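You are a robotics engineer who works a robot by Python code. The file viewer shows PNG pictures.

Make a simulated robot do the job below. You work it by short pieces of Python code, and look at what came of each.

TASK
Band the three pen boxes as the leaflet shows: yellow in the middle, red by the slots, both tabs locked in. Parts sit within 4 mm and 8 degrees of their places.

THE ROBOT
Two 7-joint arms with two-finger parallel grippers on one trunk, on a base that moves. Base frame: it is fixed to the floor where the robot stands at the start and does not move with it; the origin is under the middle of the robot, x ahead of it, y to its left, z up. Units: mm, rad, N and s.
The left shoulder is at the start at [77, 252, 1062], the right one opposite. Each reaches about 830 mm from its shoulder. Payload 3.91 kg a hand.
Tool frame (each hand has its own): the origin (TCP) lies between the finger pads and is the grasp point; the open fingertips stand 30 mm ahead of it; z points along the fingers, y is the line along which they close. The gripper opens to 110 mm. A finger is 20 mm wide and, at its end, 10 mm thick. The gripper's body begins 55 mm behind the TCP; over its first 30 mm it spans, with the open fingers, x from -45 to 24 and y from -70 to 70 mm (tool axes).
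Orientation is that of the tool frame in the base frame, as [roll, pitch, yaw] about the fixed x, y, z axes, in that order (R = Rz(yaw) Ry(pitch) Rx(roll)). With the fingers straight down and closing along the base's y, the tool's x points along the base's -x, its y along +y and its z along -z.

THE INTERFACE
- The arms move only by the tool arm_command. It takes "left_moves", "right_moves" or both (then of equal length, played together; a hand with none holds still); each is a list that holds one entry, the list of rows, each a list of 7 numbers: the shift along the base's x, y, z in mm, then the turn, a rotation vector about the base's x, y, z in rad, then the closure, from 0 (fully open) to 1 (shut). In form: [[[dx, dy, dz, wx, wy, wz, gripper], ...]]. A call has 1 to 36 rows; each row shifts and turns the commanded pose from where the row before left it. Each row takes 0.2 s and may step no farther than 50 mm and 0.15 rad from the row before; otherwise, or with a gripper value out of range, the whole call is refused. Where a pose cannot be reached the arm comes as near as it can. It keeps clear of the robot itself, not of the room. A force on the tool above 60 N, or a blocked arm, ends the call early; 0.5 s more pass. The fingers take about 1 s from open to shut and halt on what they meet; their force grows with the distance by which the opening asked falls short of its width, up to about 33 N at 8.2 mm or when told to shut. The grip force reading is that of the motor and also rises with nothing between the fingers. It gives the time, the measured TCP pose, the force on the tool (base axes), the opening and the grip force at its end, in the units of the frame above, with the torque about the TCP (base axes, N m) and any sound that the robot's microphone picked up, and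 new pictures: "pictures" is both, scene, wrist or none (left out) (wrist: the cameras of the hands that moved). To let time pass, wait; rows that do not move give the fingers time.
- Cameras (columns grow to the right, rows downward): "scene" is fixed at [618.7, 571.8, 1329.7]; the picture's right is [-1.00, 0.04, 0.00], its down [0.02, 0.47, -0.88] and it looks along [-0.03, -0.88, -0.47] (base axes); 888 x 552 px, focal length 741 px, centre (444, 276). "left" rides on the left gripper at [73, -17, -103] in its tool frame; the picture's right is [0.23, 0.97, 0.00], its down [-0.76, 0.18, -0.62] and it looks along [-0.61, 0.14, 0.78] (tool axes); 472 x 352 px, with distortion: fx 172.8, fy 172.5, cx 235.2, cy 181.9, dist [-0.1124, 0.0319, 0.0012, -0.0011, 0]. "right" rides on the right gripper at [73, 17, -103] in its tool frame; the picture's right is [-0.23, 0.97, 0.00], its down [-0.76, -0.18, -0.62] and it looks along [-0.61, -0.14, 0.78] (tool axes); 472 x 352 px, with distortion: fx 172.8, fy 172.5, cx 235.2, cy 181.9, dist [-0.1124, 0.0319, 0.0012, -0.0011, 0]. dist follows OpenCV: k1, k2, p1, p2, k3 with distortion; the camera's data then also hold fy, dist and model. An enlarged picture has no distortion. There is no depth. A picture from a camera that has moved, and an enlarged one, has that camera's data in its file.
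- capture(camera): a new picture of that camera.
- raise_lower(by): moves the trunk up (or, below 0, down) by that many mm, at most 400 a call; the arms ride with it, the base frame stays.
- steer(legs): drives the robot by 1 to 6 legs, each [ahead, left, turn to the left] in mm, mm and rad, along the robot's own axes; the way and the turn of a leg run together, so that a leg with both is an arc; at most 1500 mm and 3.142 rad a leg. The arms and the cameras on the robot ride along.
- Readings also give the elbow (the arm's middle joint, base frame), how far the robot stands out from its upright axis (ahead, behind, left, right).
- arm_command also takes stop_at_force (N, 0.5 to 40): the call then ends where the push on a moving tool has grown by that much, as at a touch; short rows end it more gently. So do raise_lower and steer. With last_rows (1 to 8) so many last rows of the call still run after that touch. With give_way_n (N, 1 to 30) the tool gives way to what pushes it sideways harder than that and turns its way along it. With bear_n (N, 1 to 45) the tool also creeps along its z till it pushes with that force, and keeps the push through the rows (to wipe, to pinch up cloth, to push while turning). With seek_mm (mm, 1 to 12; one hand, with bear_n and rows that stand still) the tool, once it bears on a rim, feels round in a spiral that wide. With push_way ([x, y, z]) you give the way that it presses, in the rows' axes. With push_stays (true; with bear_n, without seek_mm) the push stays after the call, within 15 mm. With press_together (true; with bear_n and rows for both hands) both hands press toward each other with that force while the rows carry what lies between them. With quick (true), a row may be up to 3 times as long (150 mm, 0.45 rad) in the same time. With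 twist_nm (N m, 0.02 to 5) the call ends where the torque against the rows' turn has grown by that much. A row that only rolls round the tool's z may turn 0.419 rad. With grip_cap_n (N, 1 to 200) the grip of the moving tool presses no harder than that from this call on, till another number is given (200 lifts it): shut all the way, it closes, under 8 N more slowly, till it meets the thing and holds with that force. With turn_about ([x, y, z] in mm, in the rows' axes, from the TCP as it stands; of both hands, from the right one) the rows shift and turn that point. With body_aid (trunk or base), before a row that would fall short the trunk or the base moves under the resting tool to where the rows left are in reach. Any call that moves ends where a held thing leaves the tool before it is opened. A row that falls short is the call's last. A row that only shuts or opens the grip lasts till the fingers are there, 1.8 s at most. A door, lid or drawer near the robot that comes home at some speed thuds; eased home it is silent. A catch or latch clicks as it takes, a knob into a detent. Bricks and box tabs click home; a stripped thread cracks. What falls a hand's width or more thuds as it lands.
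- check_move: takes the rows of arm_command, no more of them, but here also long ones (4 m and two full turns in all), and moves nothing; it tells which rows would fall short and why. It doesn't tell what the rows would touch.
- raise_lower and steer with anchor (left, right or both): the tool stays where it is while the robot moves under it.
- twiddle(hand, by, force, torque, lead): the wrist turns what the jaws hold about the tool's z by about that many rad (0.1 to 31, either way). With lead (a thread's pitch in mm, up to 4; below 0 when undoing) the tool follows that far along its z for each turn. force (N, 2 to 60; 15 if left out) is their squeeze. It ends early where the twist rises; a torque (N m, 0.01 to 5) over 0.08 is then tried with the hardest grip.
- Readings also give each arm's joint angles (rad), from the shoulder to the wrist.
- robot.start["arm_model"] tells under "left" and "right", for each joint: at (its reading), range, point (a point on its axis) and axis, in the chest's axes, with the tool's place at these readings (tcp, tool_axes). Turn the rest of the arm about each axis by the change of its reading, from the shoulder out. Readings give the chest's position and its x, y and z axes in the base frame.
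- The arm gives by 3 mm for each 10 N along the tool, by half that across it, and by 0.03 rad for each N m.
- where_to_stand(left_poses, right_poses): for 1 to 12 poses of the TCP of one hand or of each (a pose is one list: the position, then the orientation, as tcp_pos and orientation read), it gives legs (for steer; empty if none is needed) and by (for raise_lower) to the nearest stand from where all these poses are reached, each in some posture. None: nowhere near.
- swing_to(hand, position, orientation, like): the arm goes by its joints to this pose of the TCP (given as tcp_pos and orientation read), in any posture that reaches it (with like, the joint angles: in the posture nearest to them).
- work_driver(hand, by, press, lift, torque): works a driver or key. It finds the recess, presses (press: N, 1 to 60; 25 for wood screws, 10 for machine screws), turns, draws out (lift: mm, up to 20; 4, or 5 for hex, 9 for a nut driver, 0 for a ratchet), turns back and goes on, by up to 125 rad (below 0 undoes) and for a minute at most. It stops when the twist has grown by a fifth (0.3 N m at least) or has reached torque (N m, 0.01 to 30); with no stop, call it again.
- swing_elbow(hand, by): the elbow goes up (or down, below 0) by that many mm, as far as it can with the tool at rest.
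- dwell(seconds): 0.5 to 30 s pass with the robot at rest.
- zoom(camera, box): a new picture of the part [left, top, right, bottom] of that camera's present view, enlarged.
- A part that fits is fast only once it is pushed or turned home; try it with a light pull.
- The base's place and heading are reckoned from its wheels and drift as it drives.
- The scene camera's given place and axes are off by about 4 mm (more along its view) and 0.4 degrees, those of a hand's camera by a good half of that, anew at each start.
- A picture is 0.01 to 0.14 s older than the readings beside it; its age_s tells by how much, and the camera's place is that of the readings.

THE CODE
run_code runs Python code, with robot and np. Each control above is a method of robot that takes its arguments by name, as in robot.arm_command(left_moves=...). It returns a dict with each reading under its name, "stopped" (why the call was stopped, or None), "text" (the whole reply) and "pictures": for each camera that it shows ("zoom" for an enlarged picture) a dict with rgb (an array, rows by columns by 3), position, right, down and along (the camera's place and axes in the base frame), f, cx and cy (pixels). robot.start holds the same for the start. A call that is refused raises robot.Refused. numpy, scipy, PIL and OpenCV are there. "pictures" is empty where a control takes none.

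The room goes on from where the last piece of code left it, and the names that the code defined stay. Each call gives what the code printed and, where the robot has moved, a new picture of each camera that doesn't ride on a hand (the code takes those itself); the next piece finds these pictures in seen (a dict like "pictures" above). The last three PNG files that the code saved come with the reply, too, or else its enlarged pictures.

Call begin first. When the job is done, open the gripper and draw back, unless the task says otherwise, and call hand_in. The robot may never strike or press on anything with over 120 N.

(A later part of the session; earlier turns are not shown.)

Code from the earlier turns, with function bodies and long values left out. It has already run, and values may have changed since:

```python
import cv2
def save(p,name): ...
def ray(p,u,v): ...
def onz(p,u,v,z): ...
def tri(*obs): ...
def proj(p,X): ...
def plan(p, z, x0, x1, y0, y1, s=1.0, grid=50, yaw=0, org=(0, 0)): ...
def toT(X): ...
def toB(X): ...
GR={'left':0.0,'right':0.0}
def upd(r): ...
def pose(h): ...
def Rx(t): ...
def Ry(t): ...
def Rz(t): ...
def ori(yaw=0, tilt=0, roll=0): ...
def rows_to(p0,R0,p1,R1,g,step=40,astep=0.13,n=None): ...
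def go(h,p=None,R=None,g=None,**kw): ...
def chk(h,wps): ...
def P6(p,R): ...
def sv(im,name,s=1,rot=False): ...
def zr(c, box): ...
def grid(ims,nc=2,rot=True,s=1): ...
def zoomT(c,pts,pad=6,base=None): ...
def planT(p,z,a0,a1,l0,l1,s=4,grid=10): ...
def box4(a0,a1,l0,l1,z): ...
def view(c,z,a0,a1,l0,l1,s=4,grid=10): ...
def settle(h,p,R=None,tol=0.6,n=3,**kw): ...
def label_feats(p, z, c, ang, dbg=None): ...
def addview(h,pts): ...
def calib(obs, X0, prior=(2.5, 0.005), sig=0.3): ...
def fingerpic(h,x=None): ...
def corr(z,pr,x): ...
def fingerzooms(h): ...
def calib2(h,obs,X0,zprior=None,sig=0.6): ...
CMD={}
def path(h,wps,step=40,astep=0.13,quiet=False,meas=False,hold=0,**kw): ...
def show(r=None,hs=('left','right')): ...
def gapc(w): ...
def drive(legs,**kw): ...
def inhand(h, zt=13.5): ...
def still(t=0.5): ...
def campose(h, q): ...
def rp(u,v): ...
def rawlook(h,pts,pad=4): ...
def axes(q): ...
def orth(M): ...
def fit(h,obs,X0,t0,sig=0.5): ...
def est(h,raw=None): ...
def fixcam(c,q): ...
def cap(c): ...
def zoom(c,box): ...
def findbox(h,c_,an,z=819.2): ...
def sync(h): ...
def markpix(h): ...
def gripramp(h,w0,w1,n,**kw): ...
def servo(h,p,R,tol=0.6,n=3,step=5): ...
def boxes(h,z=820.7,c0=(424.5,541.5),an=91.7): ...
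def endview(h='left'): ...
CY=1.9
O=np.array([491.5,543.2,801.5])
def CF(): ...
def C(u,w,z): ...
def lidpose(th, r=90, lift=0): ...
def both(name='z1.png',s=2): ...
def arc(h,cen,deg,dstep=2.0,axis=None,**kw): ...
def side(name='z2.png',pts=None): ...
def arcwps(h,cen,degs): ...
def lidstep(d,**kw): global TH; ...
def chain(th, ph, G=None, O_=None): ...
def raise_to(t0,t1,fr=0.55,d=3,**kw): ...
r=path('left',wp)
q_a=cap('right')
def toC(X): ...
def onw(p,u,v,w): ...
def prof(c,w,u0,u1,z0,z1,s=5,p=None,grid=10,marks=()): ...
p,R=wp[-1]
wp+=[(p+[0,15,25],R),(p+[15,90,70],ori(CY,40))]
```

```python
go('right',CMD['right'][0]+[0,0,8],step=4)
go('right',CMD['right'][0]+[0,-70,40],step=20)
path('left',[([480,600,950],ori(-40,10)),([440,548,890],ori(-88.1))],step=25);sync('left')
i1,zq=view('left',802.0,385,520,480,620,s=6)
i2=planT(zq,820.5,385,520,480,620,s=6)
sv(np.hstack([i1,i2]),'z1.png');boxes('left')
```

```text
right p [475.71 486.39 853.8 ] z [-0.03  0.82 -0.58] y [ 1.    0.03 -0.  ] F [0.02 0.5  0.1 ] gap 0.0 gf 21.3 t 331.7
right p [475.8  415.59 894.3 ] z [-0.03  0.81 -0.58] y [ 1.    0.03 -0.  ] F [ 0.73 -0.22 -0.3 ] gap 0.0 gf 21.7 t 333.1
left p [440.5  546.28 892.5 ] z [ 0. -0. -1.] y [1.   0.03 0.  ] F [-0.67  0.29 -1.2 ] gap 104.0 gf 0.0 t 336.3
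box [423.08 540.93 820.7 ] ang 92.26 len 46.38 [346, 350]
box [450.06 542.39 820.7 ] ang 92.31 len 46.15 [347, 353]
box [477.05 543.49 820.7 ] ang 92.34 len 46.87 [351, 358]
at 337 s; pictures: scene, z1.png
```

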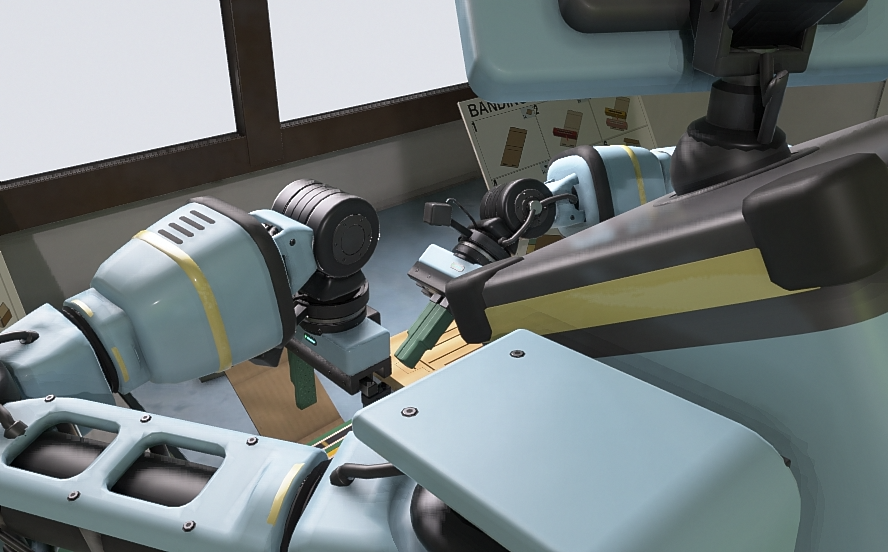

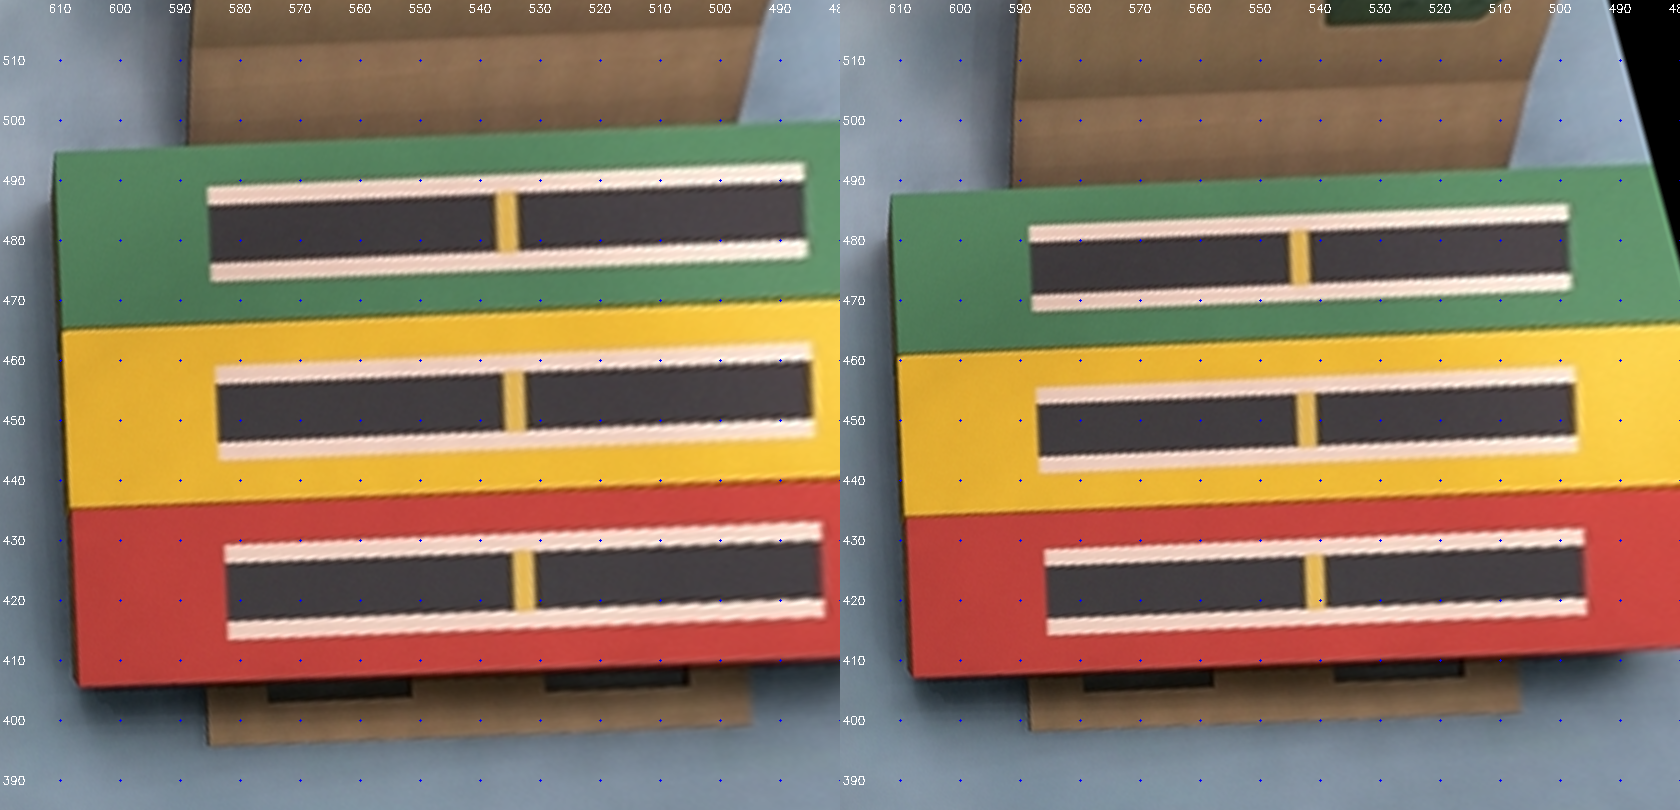

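```python
O=np.array([490.5,543.7,801.2]);CY=2.25
def frame(z,x):
    z=np.array(z,float);z/=np.linalg.norm(z);x=np.array(x,float);x=x-z*(x@z);x/=np.linalg.norm(x)
    return CF()@np.stack([x,np.cross(z,x),z],1)
def ud(a): return np.array([np.cos(np.radians(a)),0,np.sin(np.radians(a))])
for t in (-20,-35,-50):
    R=ori(CY,t);print('push tilt',t);chk('left',[([560,560,960],ori(-40)),(C(150,0,120),ori(CY,t/2)),(C(110,0,40)-30*R[:,2],R),(C(12,0,14)-30*R[:,2],R)])
for sx in (1,-1):
    print('far-end pinch',sx)
    chk('left',[([560,560,980],ori(-88 if sx>0 else 0))]+[(C(*(ud(a)*r)),frame(-ud(a),[0,sx,0])) for a,r in ((60,190),(40,170),(40,120),(65,120),(90,120))])
print('side')
chk('left',[([500,640,950],ori(-88,30))]+[(C(*(np.array([45,60,90])+13*ud(a))),frame([0,-1,0],ud(a))) for a in (200,160,120,90,60)])
print('side, camera up via other way')
chk('left',[([500,640,950],ori(0,0)),([500,640,950],ori(60,-20)),([500,640,930],ori(92,-60))]+[(C(*(np.array([45,60,90])+13*ud(a))),frame([0,-1,0],ud(a))) for a in (90,60,90,120,160,200)])
```

```text
push tilt -20
every row is in reach
push tilt -35
every row is in reach
push tilt -50
left hand would fall short: row 3, 4 (row 3: joint 6 at its end (1 is at the shoulder); short by 54.0 mm and 0.384 rad; another posture of the arm reaches the last pose; with body_aid the robot looks for a place from which the rows are in reach)
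far-end pinch 1
left hand would fall short: row 3, 4 (row 3: joint 6 at its end (1 is at the shoulder); short by 40.0 mm and 0.209 rad; another posture of the arm reaches the last pose; with body_aid the robot looks for a place from which the rows are in reach)
far-end pinch -1
left hand would fall short: row 3, 4 (row 3: joint 6 at its end (1 is at the shoulder); short by 40.0 mm and 0.209 rad; another posture of the arm reaches the last pose; with body_aid the robot looks for a place from which the rows are in reach)
side
every row is in reach
side, camera up via other way
every row is in reach
at 337 s; pictures: scene
```

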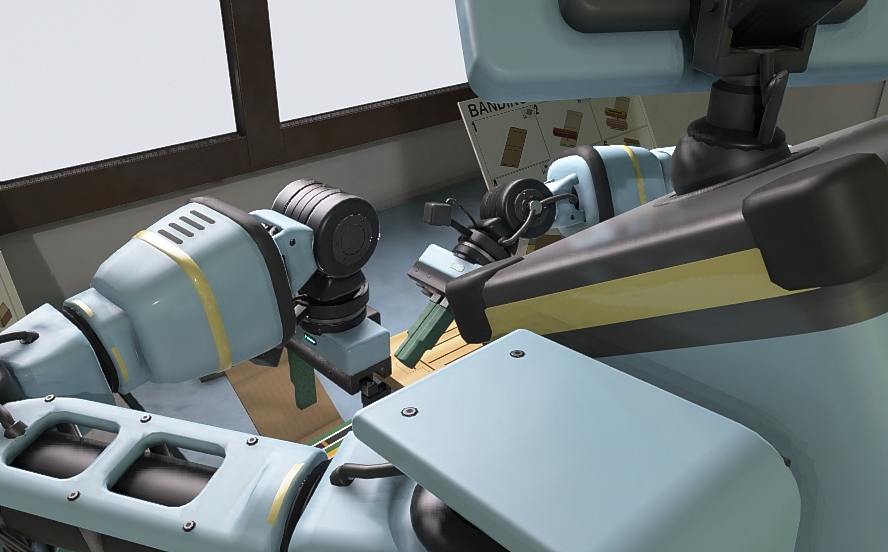

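```python
RL=ori(CY,-33)
def lead(u,z,R=None,w=0):
    R=RL if R is None else R
    return C(u,w,z)-30*R[:,2]-10*R[:,0],R
path('left',[([470,560,950],ori(-70)),([560,560,970],ori(-20)),(C(150,0,130),ori(CY,-15),gapc(45)),lead(130,60)],step=30)
RH=Rz(CY)@ori(-90,-55)
ph=C(-41,-12,19.3)-30*RH[:,2]+10*RH[:,0]
path('right',[(ph+[0,-40,35],RH),(ph+[0,0,10],RH)],step=15);servo('right',ph+[0,0,8],RH,n=2)
r=go('right',CMD['right'][0]+[0,0,-14],step=1,stop_at_force=1.5)
def bear(h,n,rows=6,way=(0,0,-1)):
    r=upd(robot.arm_command(**{h+'_moves':[[[0,0,0,0,0,0,GR[h]]]*rows]},bear_n=n,push_way=[float(x) for x in toB(way)],push_stays=True));show(r,(h,));CMD[h]=pose(h);return r
bear('right',6)
servo('left',*lead(125,55),n=2)
pol=lambda r,a:(r*np.cos(np.radians(a)),r*np.sin(np.radians(a)))
W1=[lead(100,48),lead(75,40),lead(*pol(63,35))]+[lead(*pol(62,a)) for a in (45,55,65,75)]
W2=[lead(*pol(r_,a)) for r_,a in ((50,77),(38,78),(27,78),(17,74))]
chk('left',W1+W2+[lead(0,17)])
both()
```

```text
!! off by [-3.72  0.72 14.99]
left p [641.39 550.49 895.9 ] z [-0.45 -0.02 -0.89] y [-0.04  1.   -0.  ] F [ 0.58 -0.09  0.  ] gap 50.1 gf 0.0 t 340.7
    ['left hand out of reach, approached as far as the arm can: row 17 (row 17: joint 6 at its end (1 is at the shoulder); short by 17.0 mm and 0.105 rad)']
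right p [447.86 512.03 854.2 ] z [-0.04  0.82 -0.58] y [ 1.    0.04 -0.  ] F [-0.48  1.3   0.3 ] gap 0.0 gf 21.9 t 343.1
servo right [451.56 509.84 853.96] err [ 0.82 -1.44  0.06] [0.36 0.04 0.15]
right p [451.84 510.42 845.3 ] z [-0.04  0.82 -0.57] y [ 1.    0.04 -0.  ] F [0.16 0.51 0.5 ] gap 0.0 gf 21.9 t 348.4
    ["stopped in row 12 (right hand): the force on the tool changed by as much as was asked; the commanded pose now lies on the row's line, as far along as the tool got"]
right p [451.91 510.49 844.9 ] z [-0.03  0.83 -0.56] y [1.   0.04 0.  ] F [ 0.29 -0.11  6.4 ] gap 0.0 gf 21.5 t 349.8
!! off by [-3.22  1.76 29.88]
!! off by [-4.83  3.74 43.47]
servo left [638.87 550.6  892.78] err [-1.24  1.02 16.87] [-0.   -4.92  0.24]
every row is in reach
at 353 s; pictures: scene, z1.png
```

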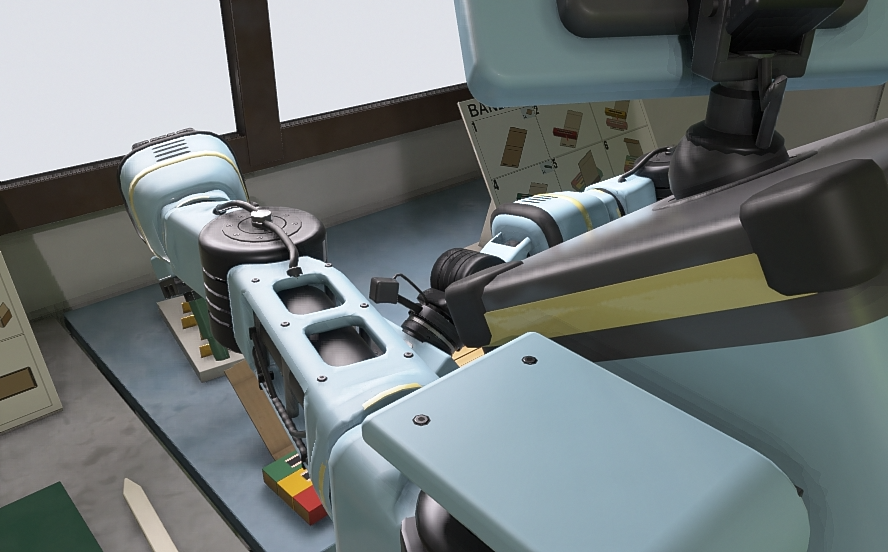

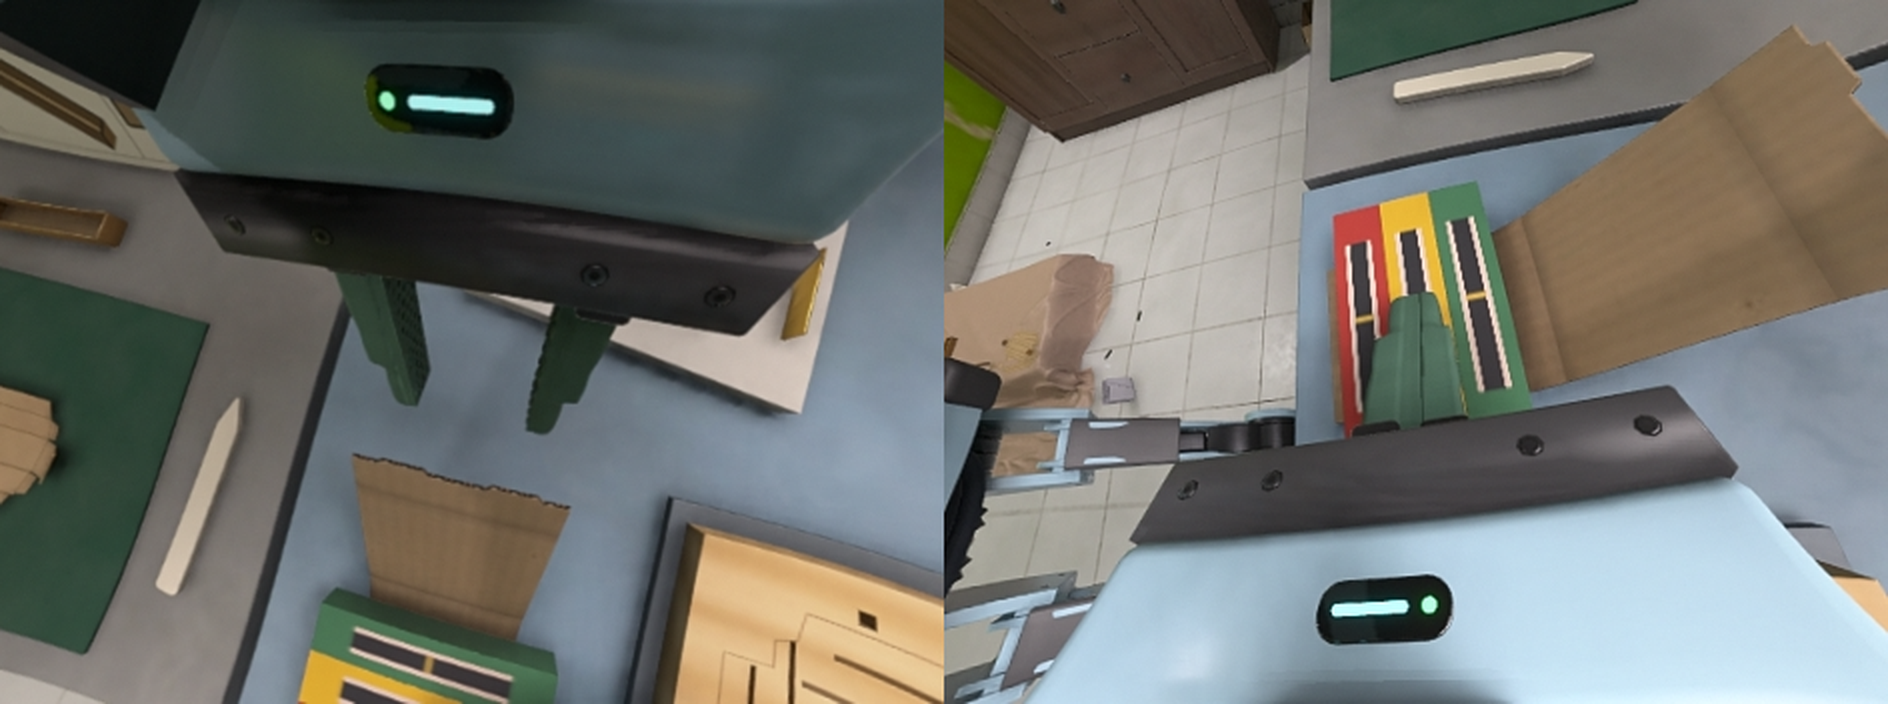

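```python
pm,Rm=pose('left');print(CMD['left'][0],pm)
r=go('left',pm+[0,0,15],ori(CY,-18),step=15,astep=0.07);print(r['left_joint angles'])
sync('left');print(CMD['left'][0])
def tl(t): return ori(CY,-t)
W1=[lead(128,60,tl(18)),lead(105,52,tl(22)),lead(78,42,tl(26)),lead(*pol(63,35),tl(30))]+[lead(*pol(62,a),tl(30)) for a in (45,55,65,75)]
W2=[lead(*pol(r_,a),tl(30)) for r_,a in ((50,77),(38,78),(27,78),(17,74))]
chk('left',W1+W2+[lead(0,17,tl(30))])
```

```text
[643.68 547.29 849.93] [638.67 550.66 893.4 ]
!! off by [-5.06  3.14 43.9 ]
left p [633.62 553.81 952.3 ] z [-0.06 -0.02 -1.  ] y [-0.05  1.   -0.02] F [0.43 0.68 0.3 ] gap 44.6 gf 0.0 t 354.4
[2.265, 0.347, -1.539, 1.168, 1.714, -1.716, 0.892]
[633.08 554.1  951.67]
every row is in reach
at 355 s; pictures: scene
```

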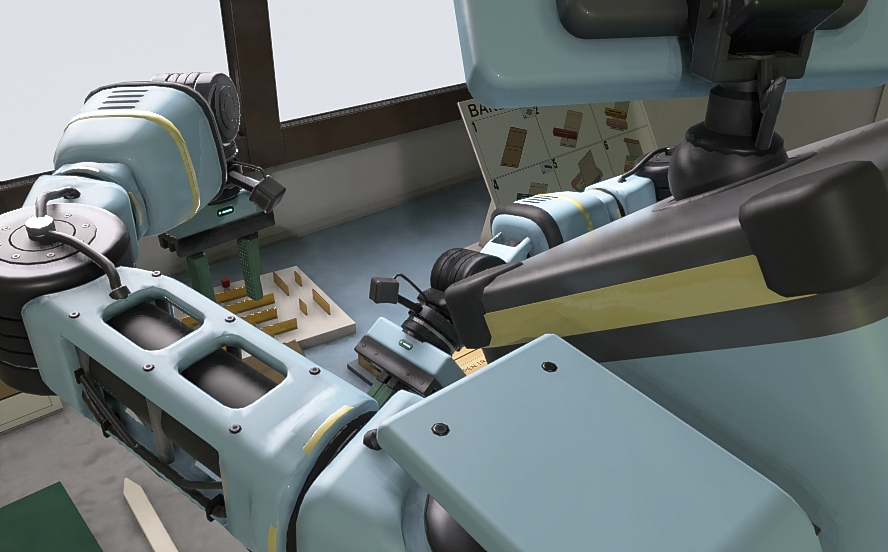

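```python
_path=path
def path(h,wps,**kw):
    r=_path(h,wps,**kw)
    if 'out of reach' in r['text']: CMD[h]=pose(h);print('SHORT')
    return r
def ok(r): return not r['stopped'] and 'out of reach' not in r['text']
r=path('left',W1[:1],step=20,astep=0.08);print(r['left_joint angles'])
if ok(r):
    r=path('left',W1[1:4],step=8,astep=0.04);print(r['left_joint angles']);show(r,('right',))
both()
```

```text
left p [636.09 549.43 887.  ] z [-0.3  -0.01 -0.95] y [-0.04  1.   -0.  ] F [ 0.01 -0.14 -0.5 ] gap 44.6 gf 0.1 t 356.3
[2.126, 0.187, -1.56, 0.815, 1.758, -1.817, 0.695]
left p [565.63 546.46 858.8 ] z [-0.5  -0.02 -0.87] y [-0.03  1.    0.  ] F [-0.03  0.28 -0.5 ] gap 44.6 gf 0.1 t 359.0
[2.051, 0.295, -1.56, 1.075, 1.902, -1.878, 0.869]
right p [451.44 510.24 844.9 ] z [-0.03  0.83 -0.56] y [1.   0.04 0.  ] F [-0.56 -0.05  6.  ] gap 0.0 gf 20.7 t 359.0
at 359 s; pictures: scene, z1.png
```

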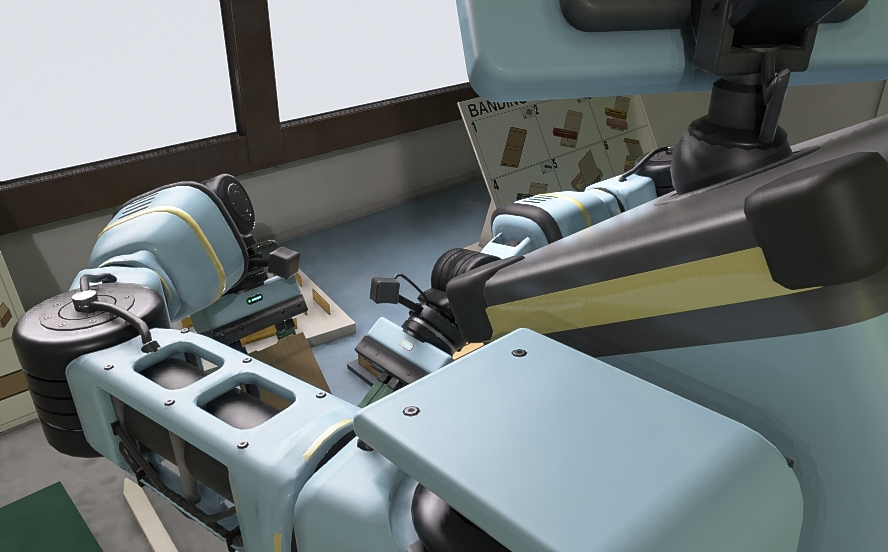

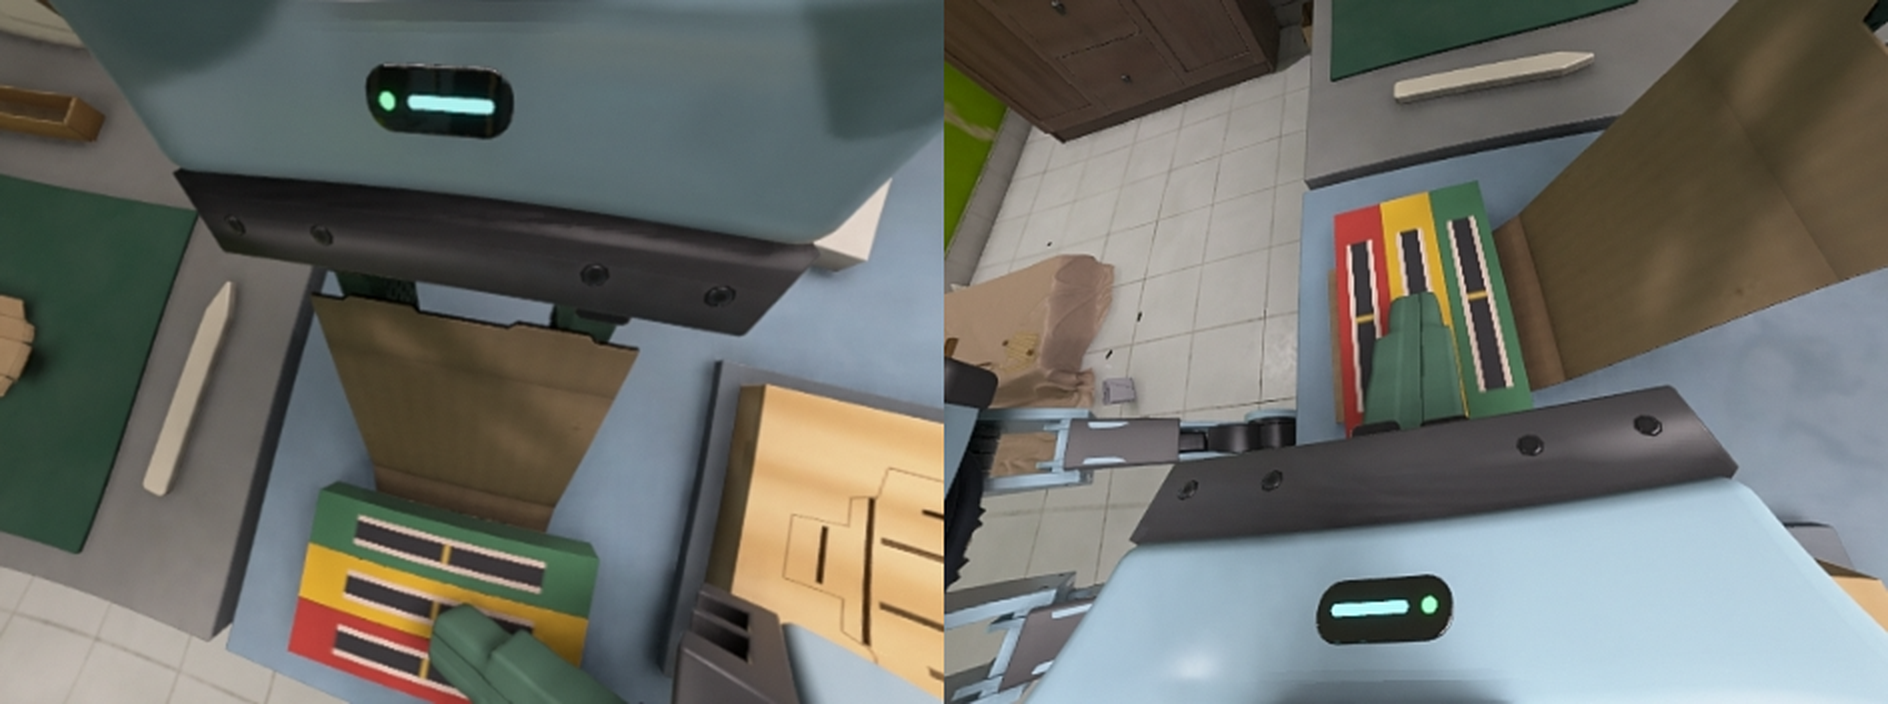

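```python
r=path('left',W1[4:],step=6,stop_at_force=5)
if ok(r): r=path('left',W2,step=4,stop_at_force=5)
show(r,('right',))
both()
```

```text
left p [530.68 546.56 882.3 ] z [-0.5  -0.02 -0.87] y [-0.03  1.    0.  ] F [ 0.72 -0.07 -0.1 ] gap 44.6 gf 0.1 t 361.2
left p [520.03 544.99 843.1 ] z [-0.5  -0.02 -0.87] y [-0.03  1.    0.  ] F [ 2.07 -0.16  0.  ] gap 44.6 gf 0.1 t 364.7
    ["stopped in row 14 (left hand): the force on the tool changed by as much as was asked; the commanded pose now lies on the row's line, as far along as the tool got"]
right p [451.47 510.6  844.9 ] z [-0.03  0.83 -0.56] y [1.   0.04 0.  ] F [-0.15  0.13  6.3 ] gap 0.0 gf 21.5 t 364.7
    ["stopped in row 14 (left hand): the force on the tool changed by as much as was asked; the commanded pose now lies on the row's line, as far along as the tool got"]
at 365 s; pictures: scene, z1.png
```

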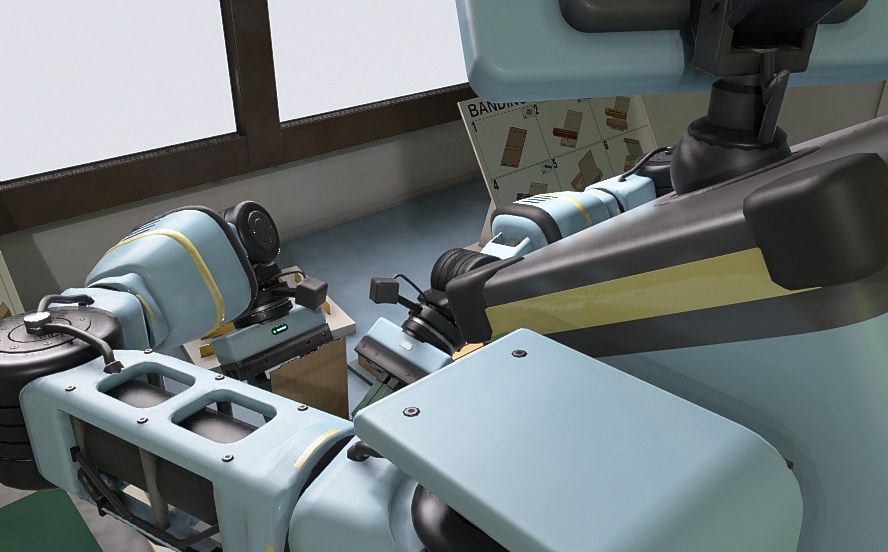

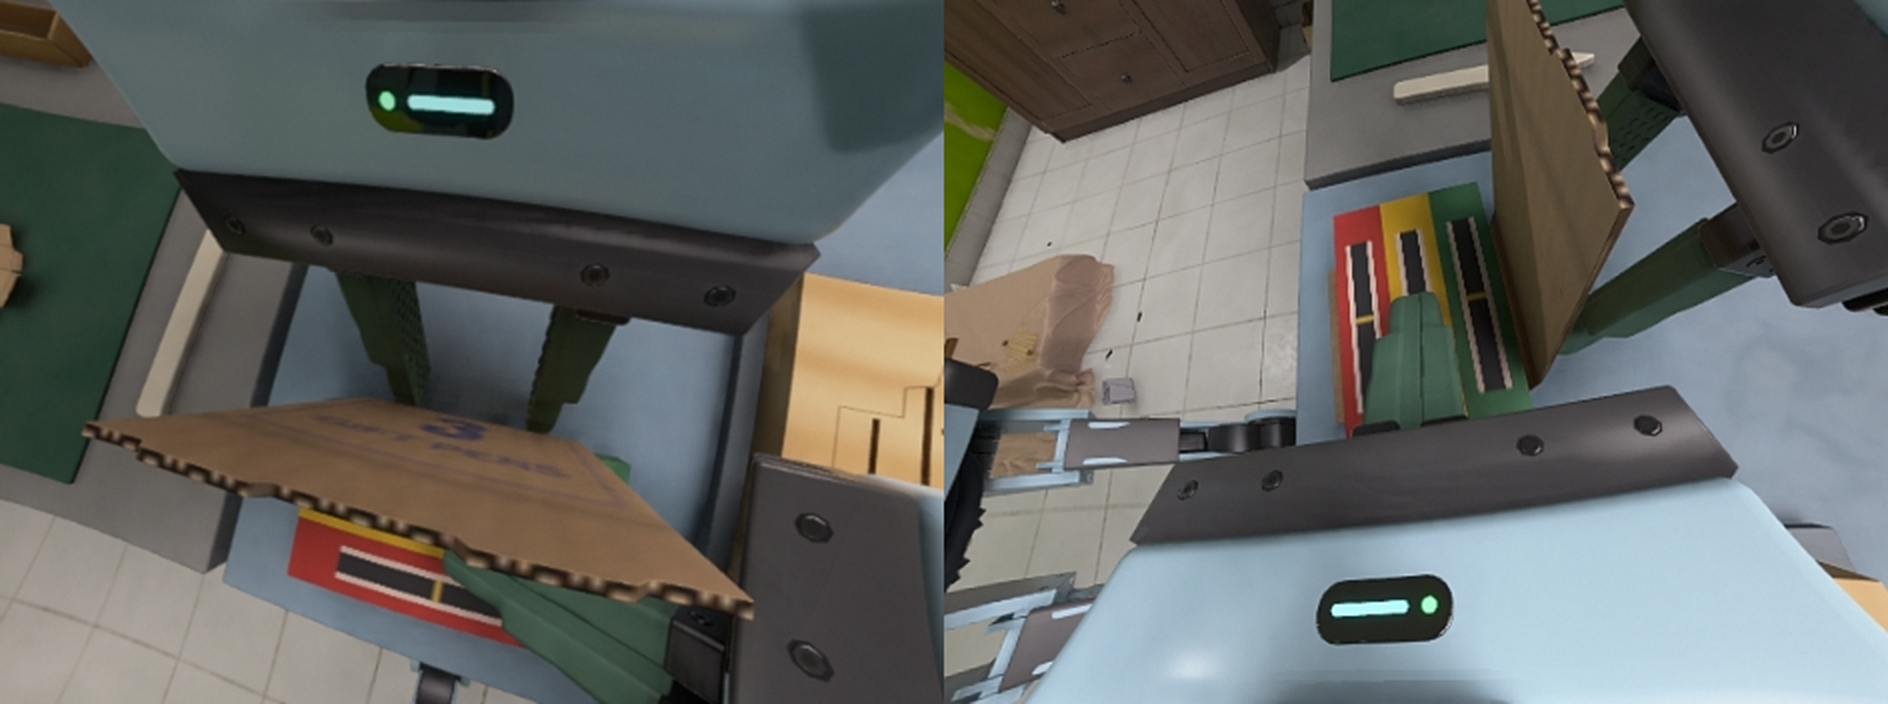

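```python
r=go('left',CMD['left'][0]+[1.5,0,-1],step=1)
r=go('left',CMD['left'][0]+CF()@np.array([-9,0,0]),step=0.7,stop_at_force=3.5)
r=still(2);show(r)
p,R=est('left');print(toC(p+30*R[:,2]+10*R[:,0]))
both();sv(prof('right',-44.65,-50,50,-10,130,s=6),'z2.png')
```

```text
left p [520.01 543.71 842.9 ] z [-0.5  -0.02 -0.87] y [-0.03  1.    0.  ] F [1.63 0.08 1.1 ] gap 44.6 gf 0.3 t 365.6
left p [513.83 545.18 842.3 ] z [-0.5  -0.02 -0.87] y [-0.04  1.   -0.  ] F [ 1.08 -0.11  2.1 ] gap 44.6 gf 0.2 t 369.0
    ["stopped in row 13 (left hand): the force on the tool changed by as much as was asked; the commanded pose now lies on the row's line, as far along as the tool got"]
left p [513.83 545.18 842.3 ] z [-0.5  -0.02 -0.87] y [-0.04  1.   -0.  ] F [ 1.36 -0.08  3.6 ] gap 44.6 gf 0.2 t 371.0
right p [451.4  510.66 844.9 ] z [-0.03  0.83 -0.56] y [1.   0.04 0.  ] F [0.09 0.58 7.  ] gap 0.0 gf 21.0 t 371.0
[ 0.23  0.02 20.21]
at 371 s; pictures: scene, z1.png, z2.png
```

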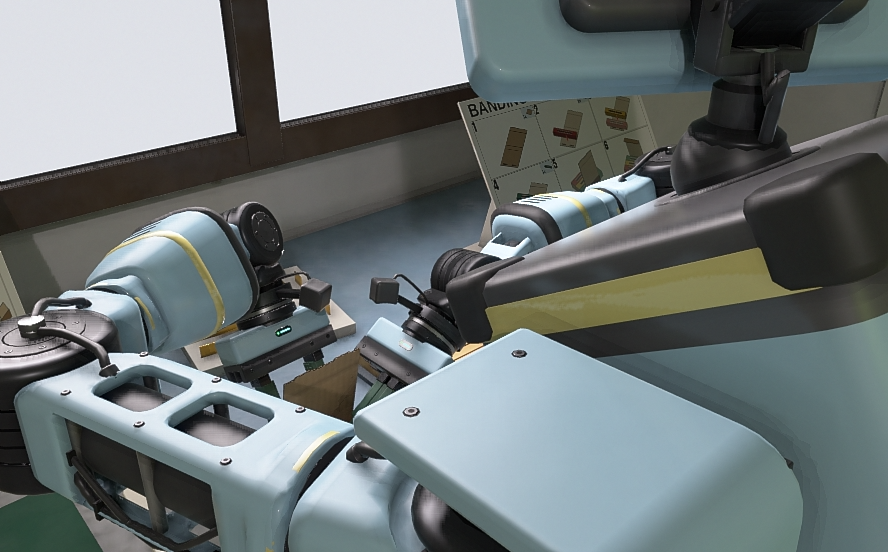

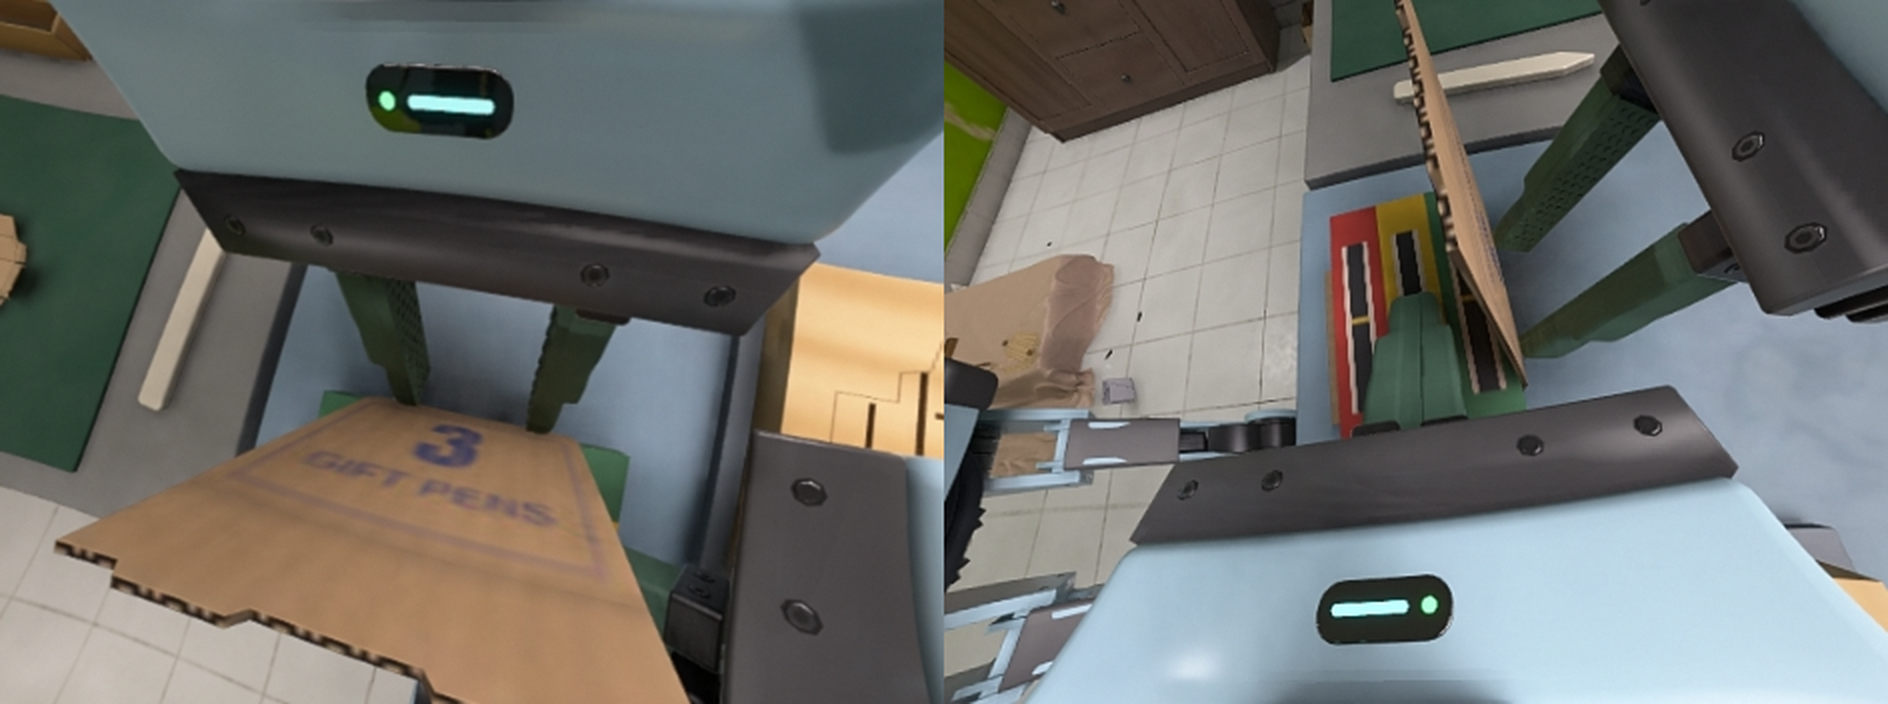

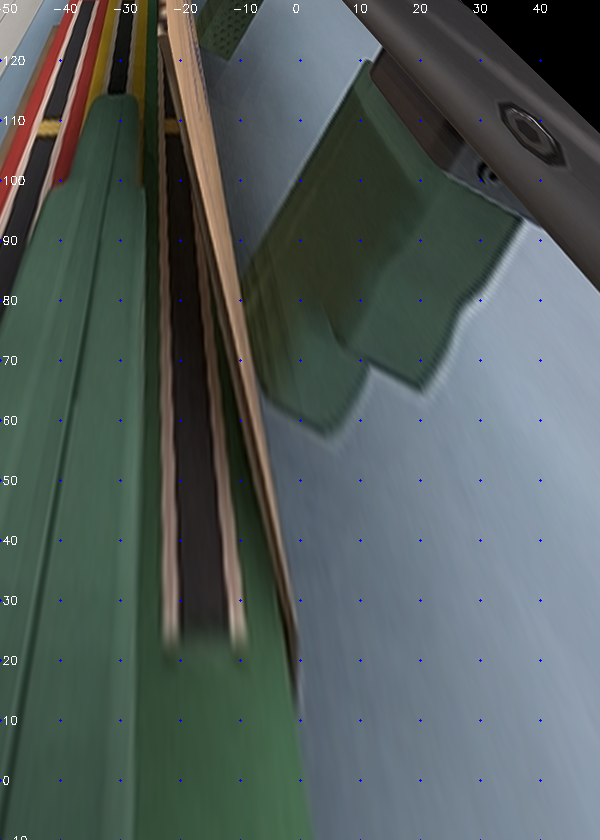

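```python
p,R=CMD['left']
wp=[(p+CF()@np.array([6,0,0]),R),(p+CF()@np.array([20,0,0]),R)]
path('left',wp,step=3)
wp=[lead(50,28,tl(30)),lead(90,55,tl(24)),lead(120,100,tl(15)),lead(130,160,tl(0))]
path('left',wp,step=15,astep=0.06);still()
both();sv(prof('right',-44.65,-30,90,-10,130,s=6),'z2.png')
```

```text
left p [534.47 545.5  842.3 ] z [-0.5  -0.02 -0.87] y [-0.03  1.   -0.  ] F [ 0.54 -0.45 -0.2 ] gap 44.6 gf 0.0 t 372.8
left p [632.15 548.27 992.9 ] z [-0.01  0.   -1.  ] y [-0.04  1.    0.  ] F [-0.27 -0.17  0.6 ] gap 44.6 gf 0.1 t 376.5
at 377 s; pictures: scene, z1.png, z2.png
```

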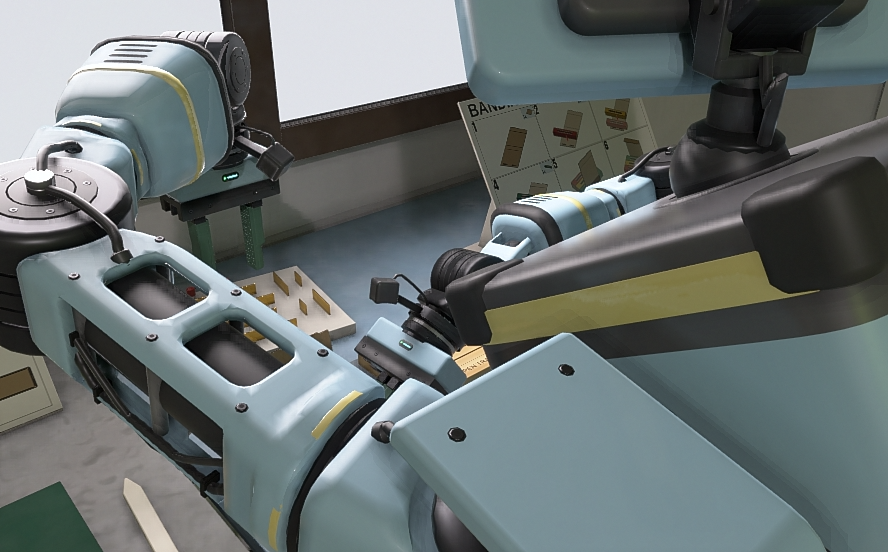

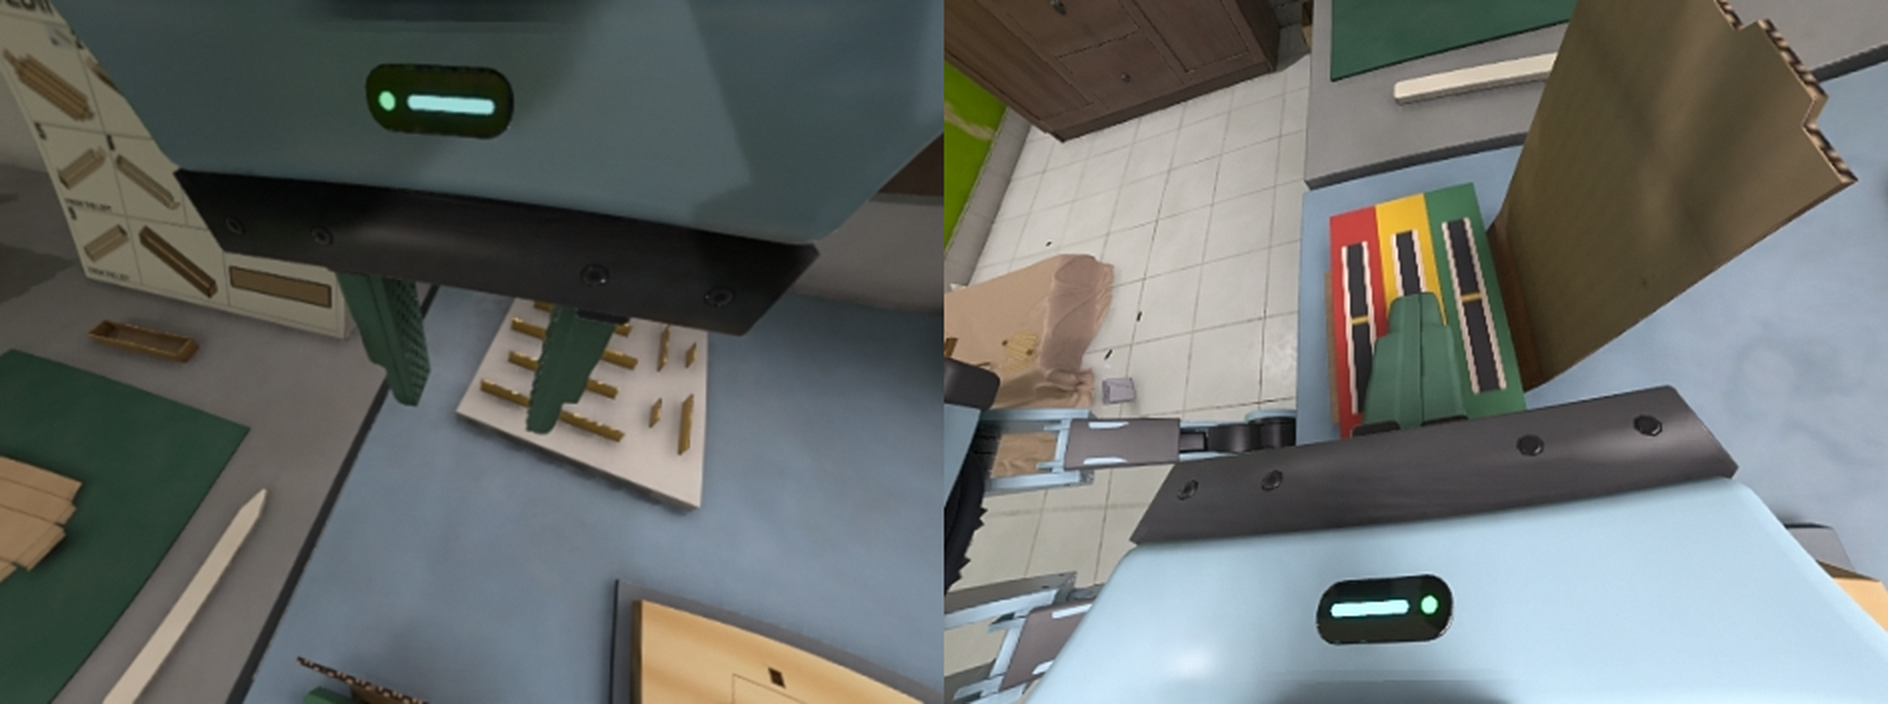

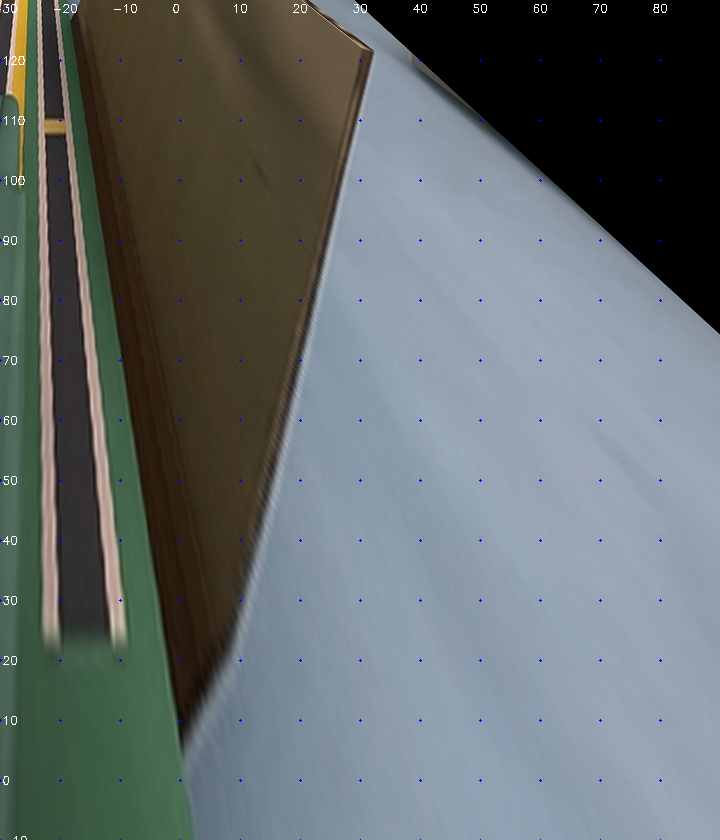

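```python
def flap_pose(c3,a,w,d=18):
    return C(c3[0],w,c3[1])+CF()@ud(a)*d,frame([0,-1,0],ud(a))
c3=(27,102)
wp=[([560,660,1000],ori(20,0),gapc(34)),([520,690,980],ori(60,-20)),([520,690,950],ori(92,-60)),flap_pose(c3,77,120)]
chk('left',wp+[flap_pose(c3,a,57) for a in (77,110,140,170,200)])
r=path('left',wp,step=25,astep=0.11);print(toT(r['left_elbow']),r['left_joint angles'])
sync('left')
sv(grid([cap('left'),cap('right')],rot=False),'z1.png',2)
sv(prof('left',44.65,-30,90,-10,135,s=6),'z2.png')
```

```text
every row is in reach
left p [516.94 662.53 920.6 ] z [ 0.04 -1.    0.  ] y [-0.97 -0.04  0.22] F [0.8 0.5 0.4] gap 34.0 gf 0.1 t 383.1
[228.39 967.3  960.9 ] [1.349, 1.129, -0.977, 1.682, 2.88, -1.061, 1.684]
at 384 s; pictures: scene, z1.png, z2.png
```

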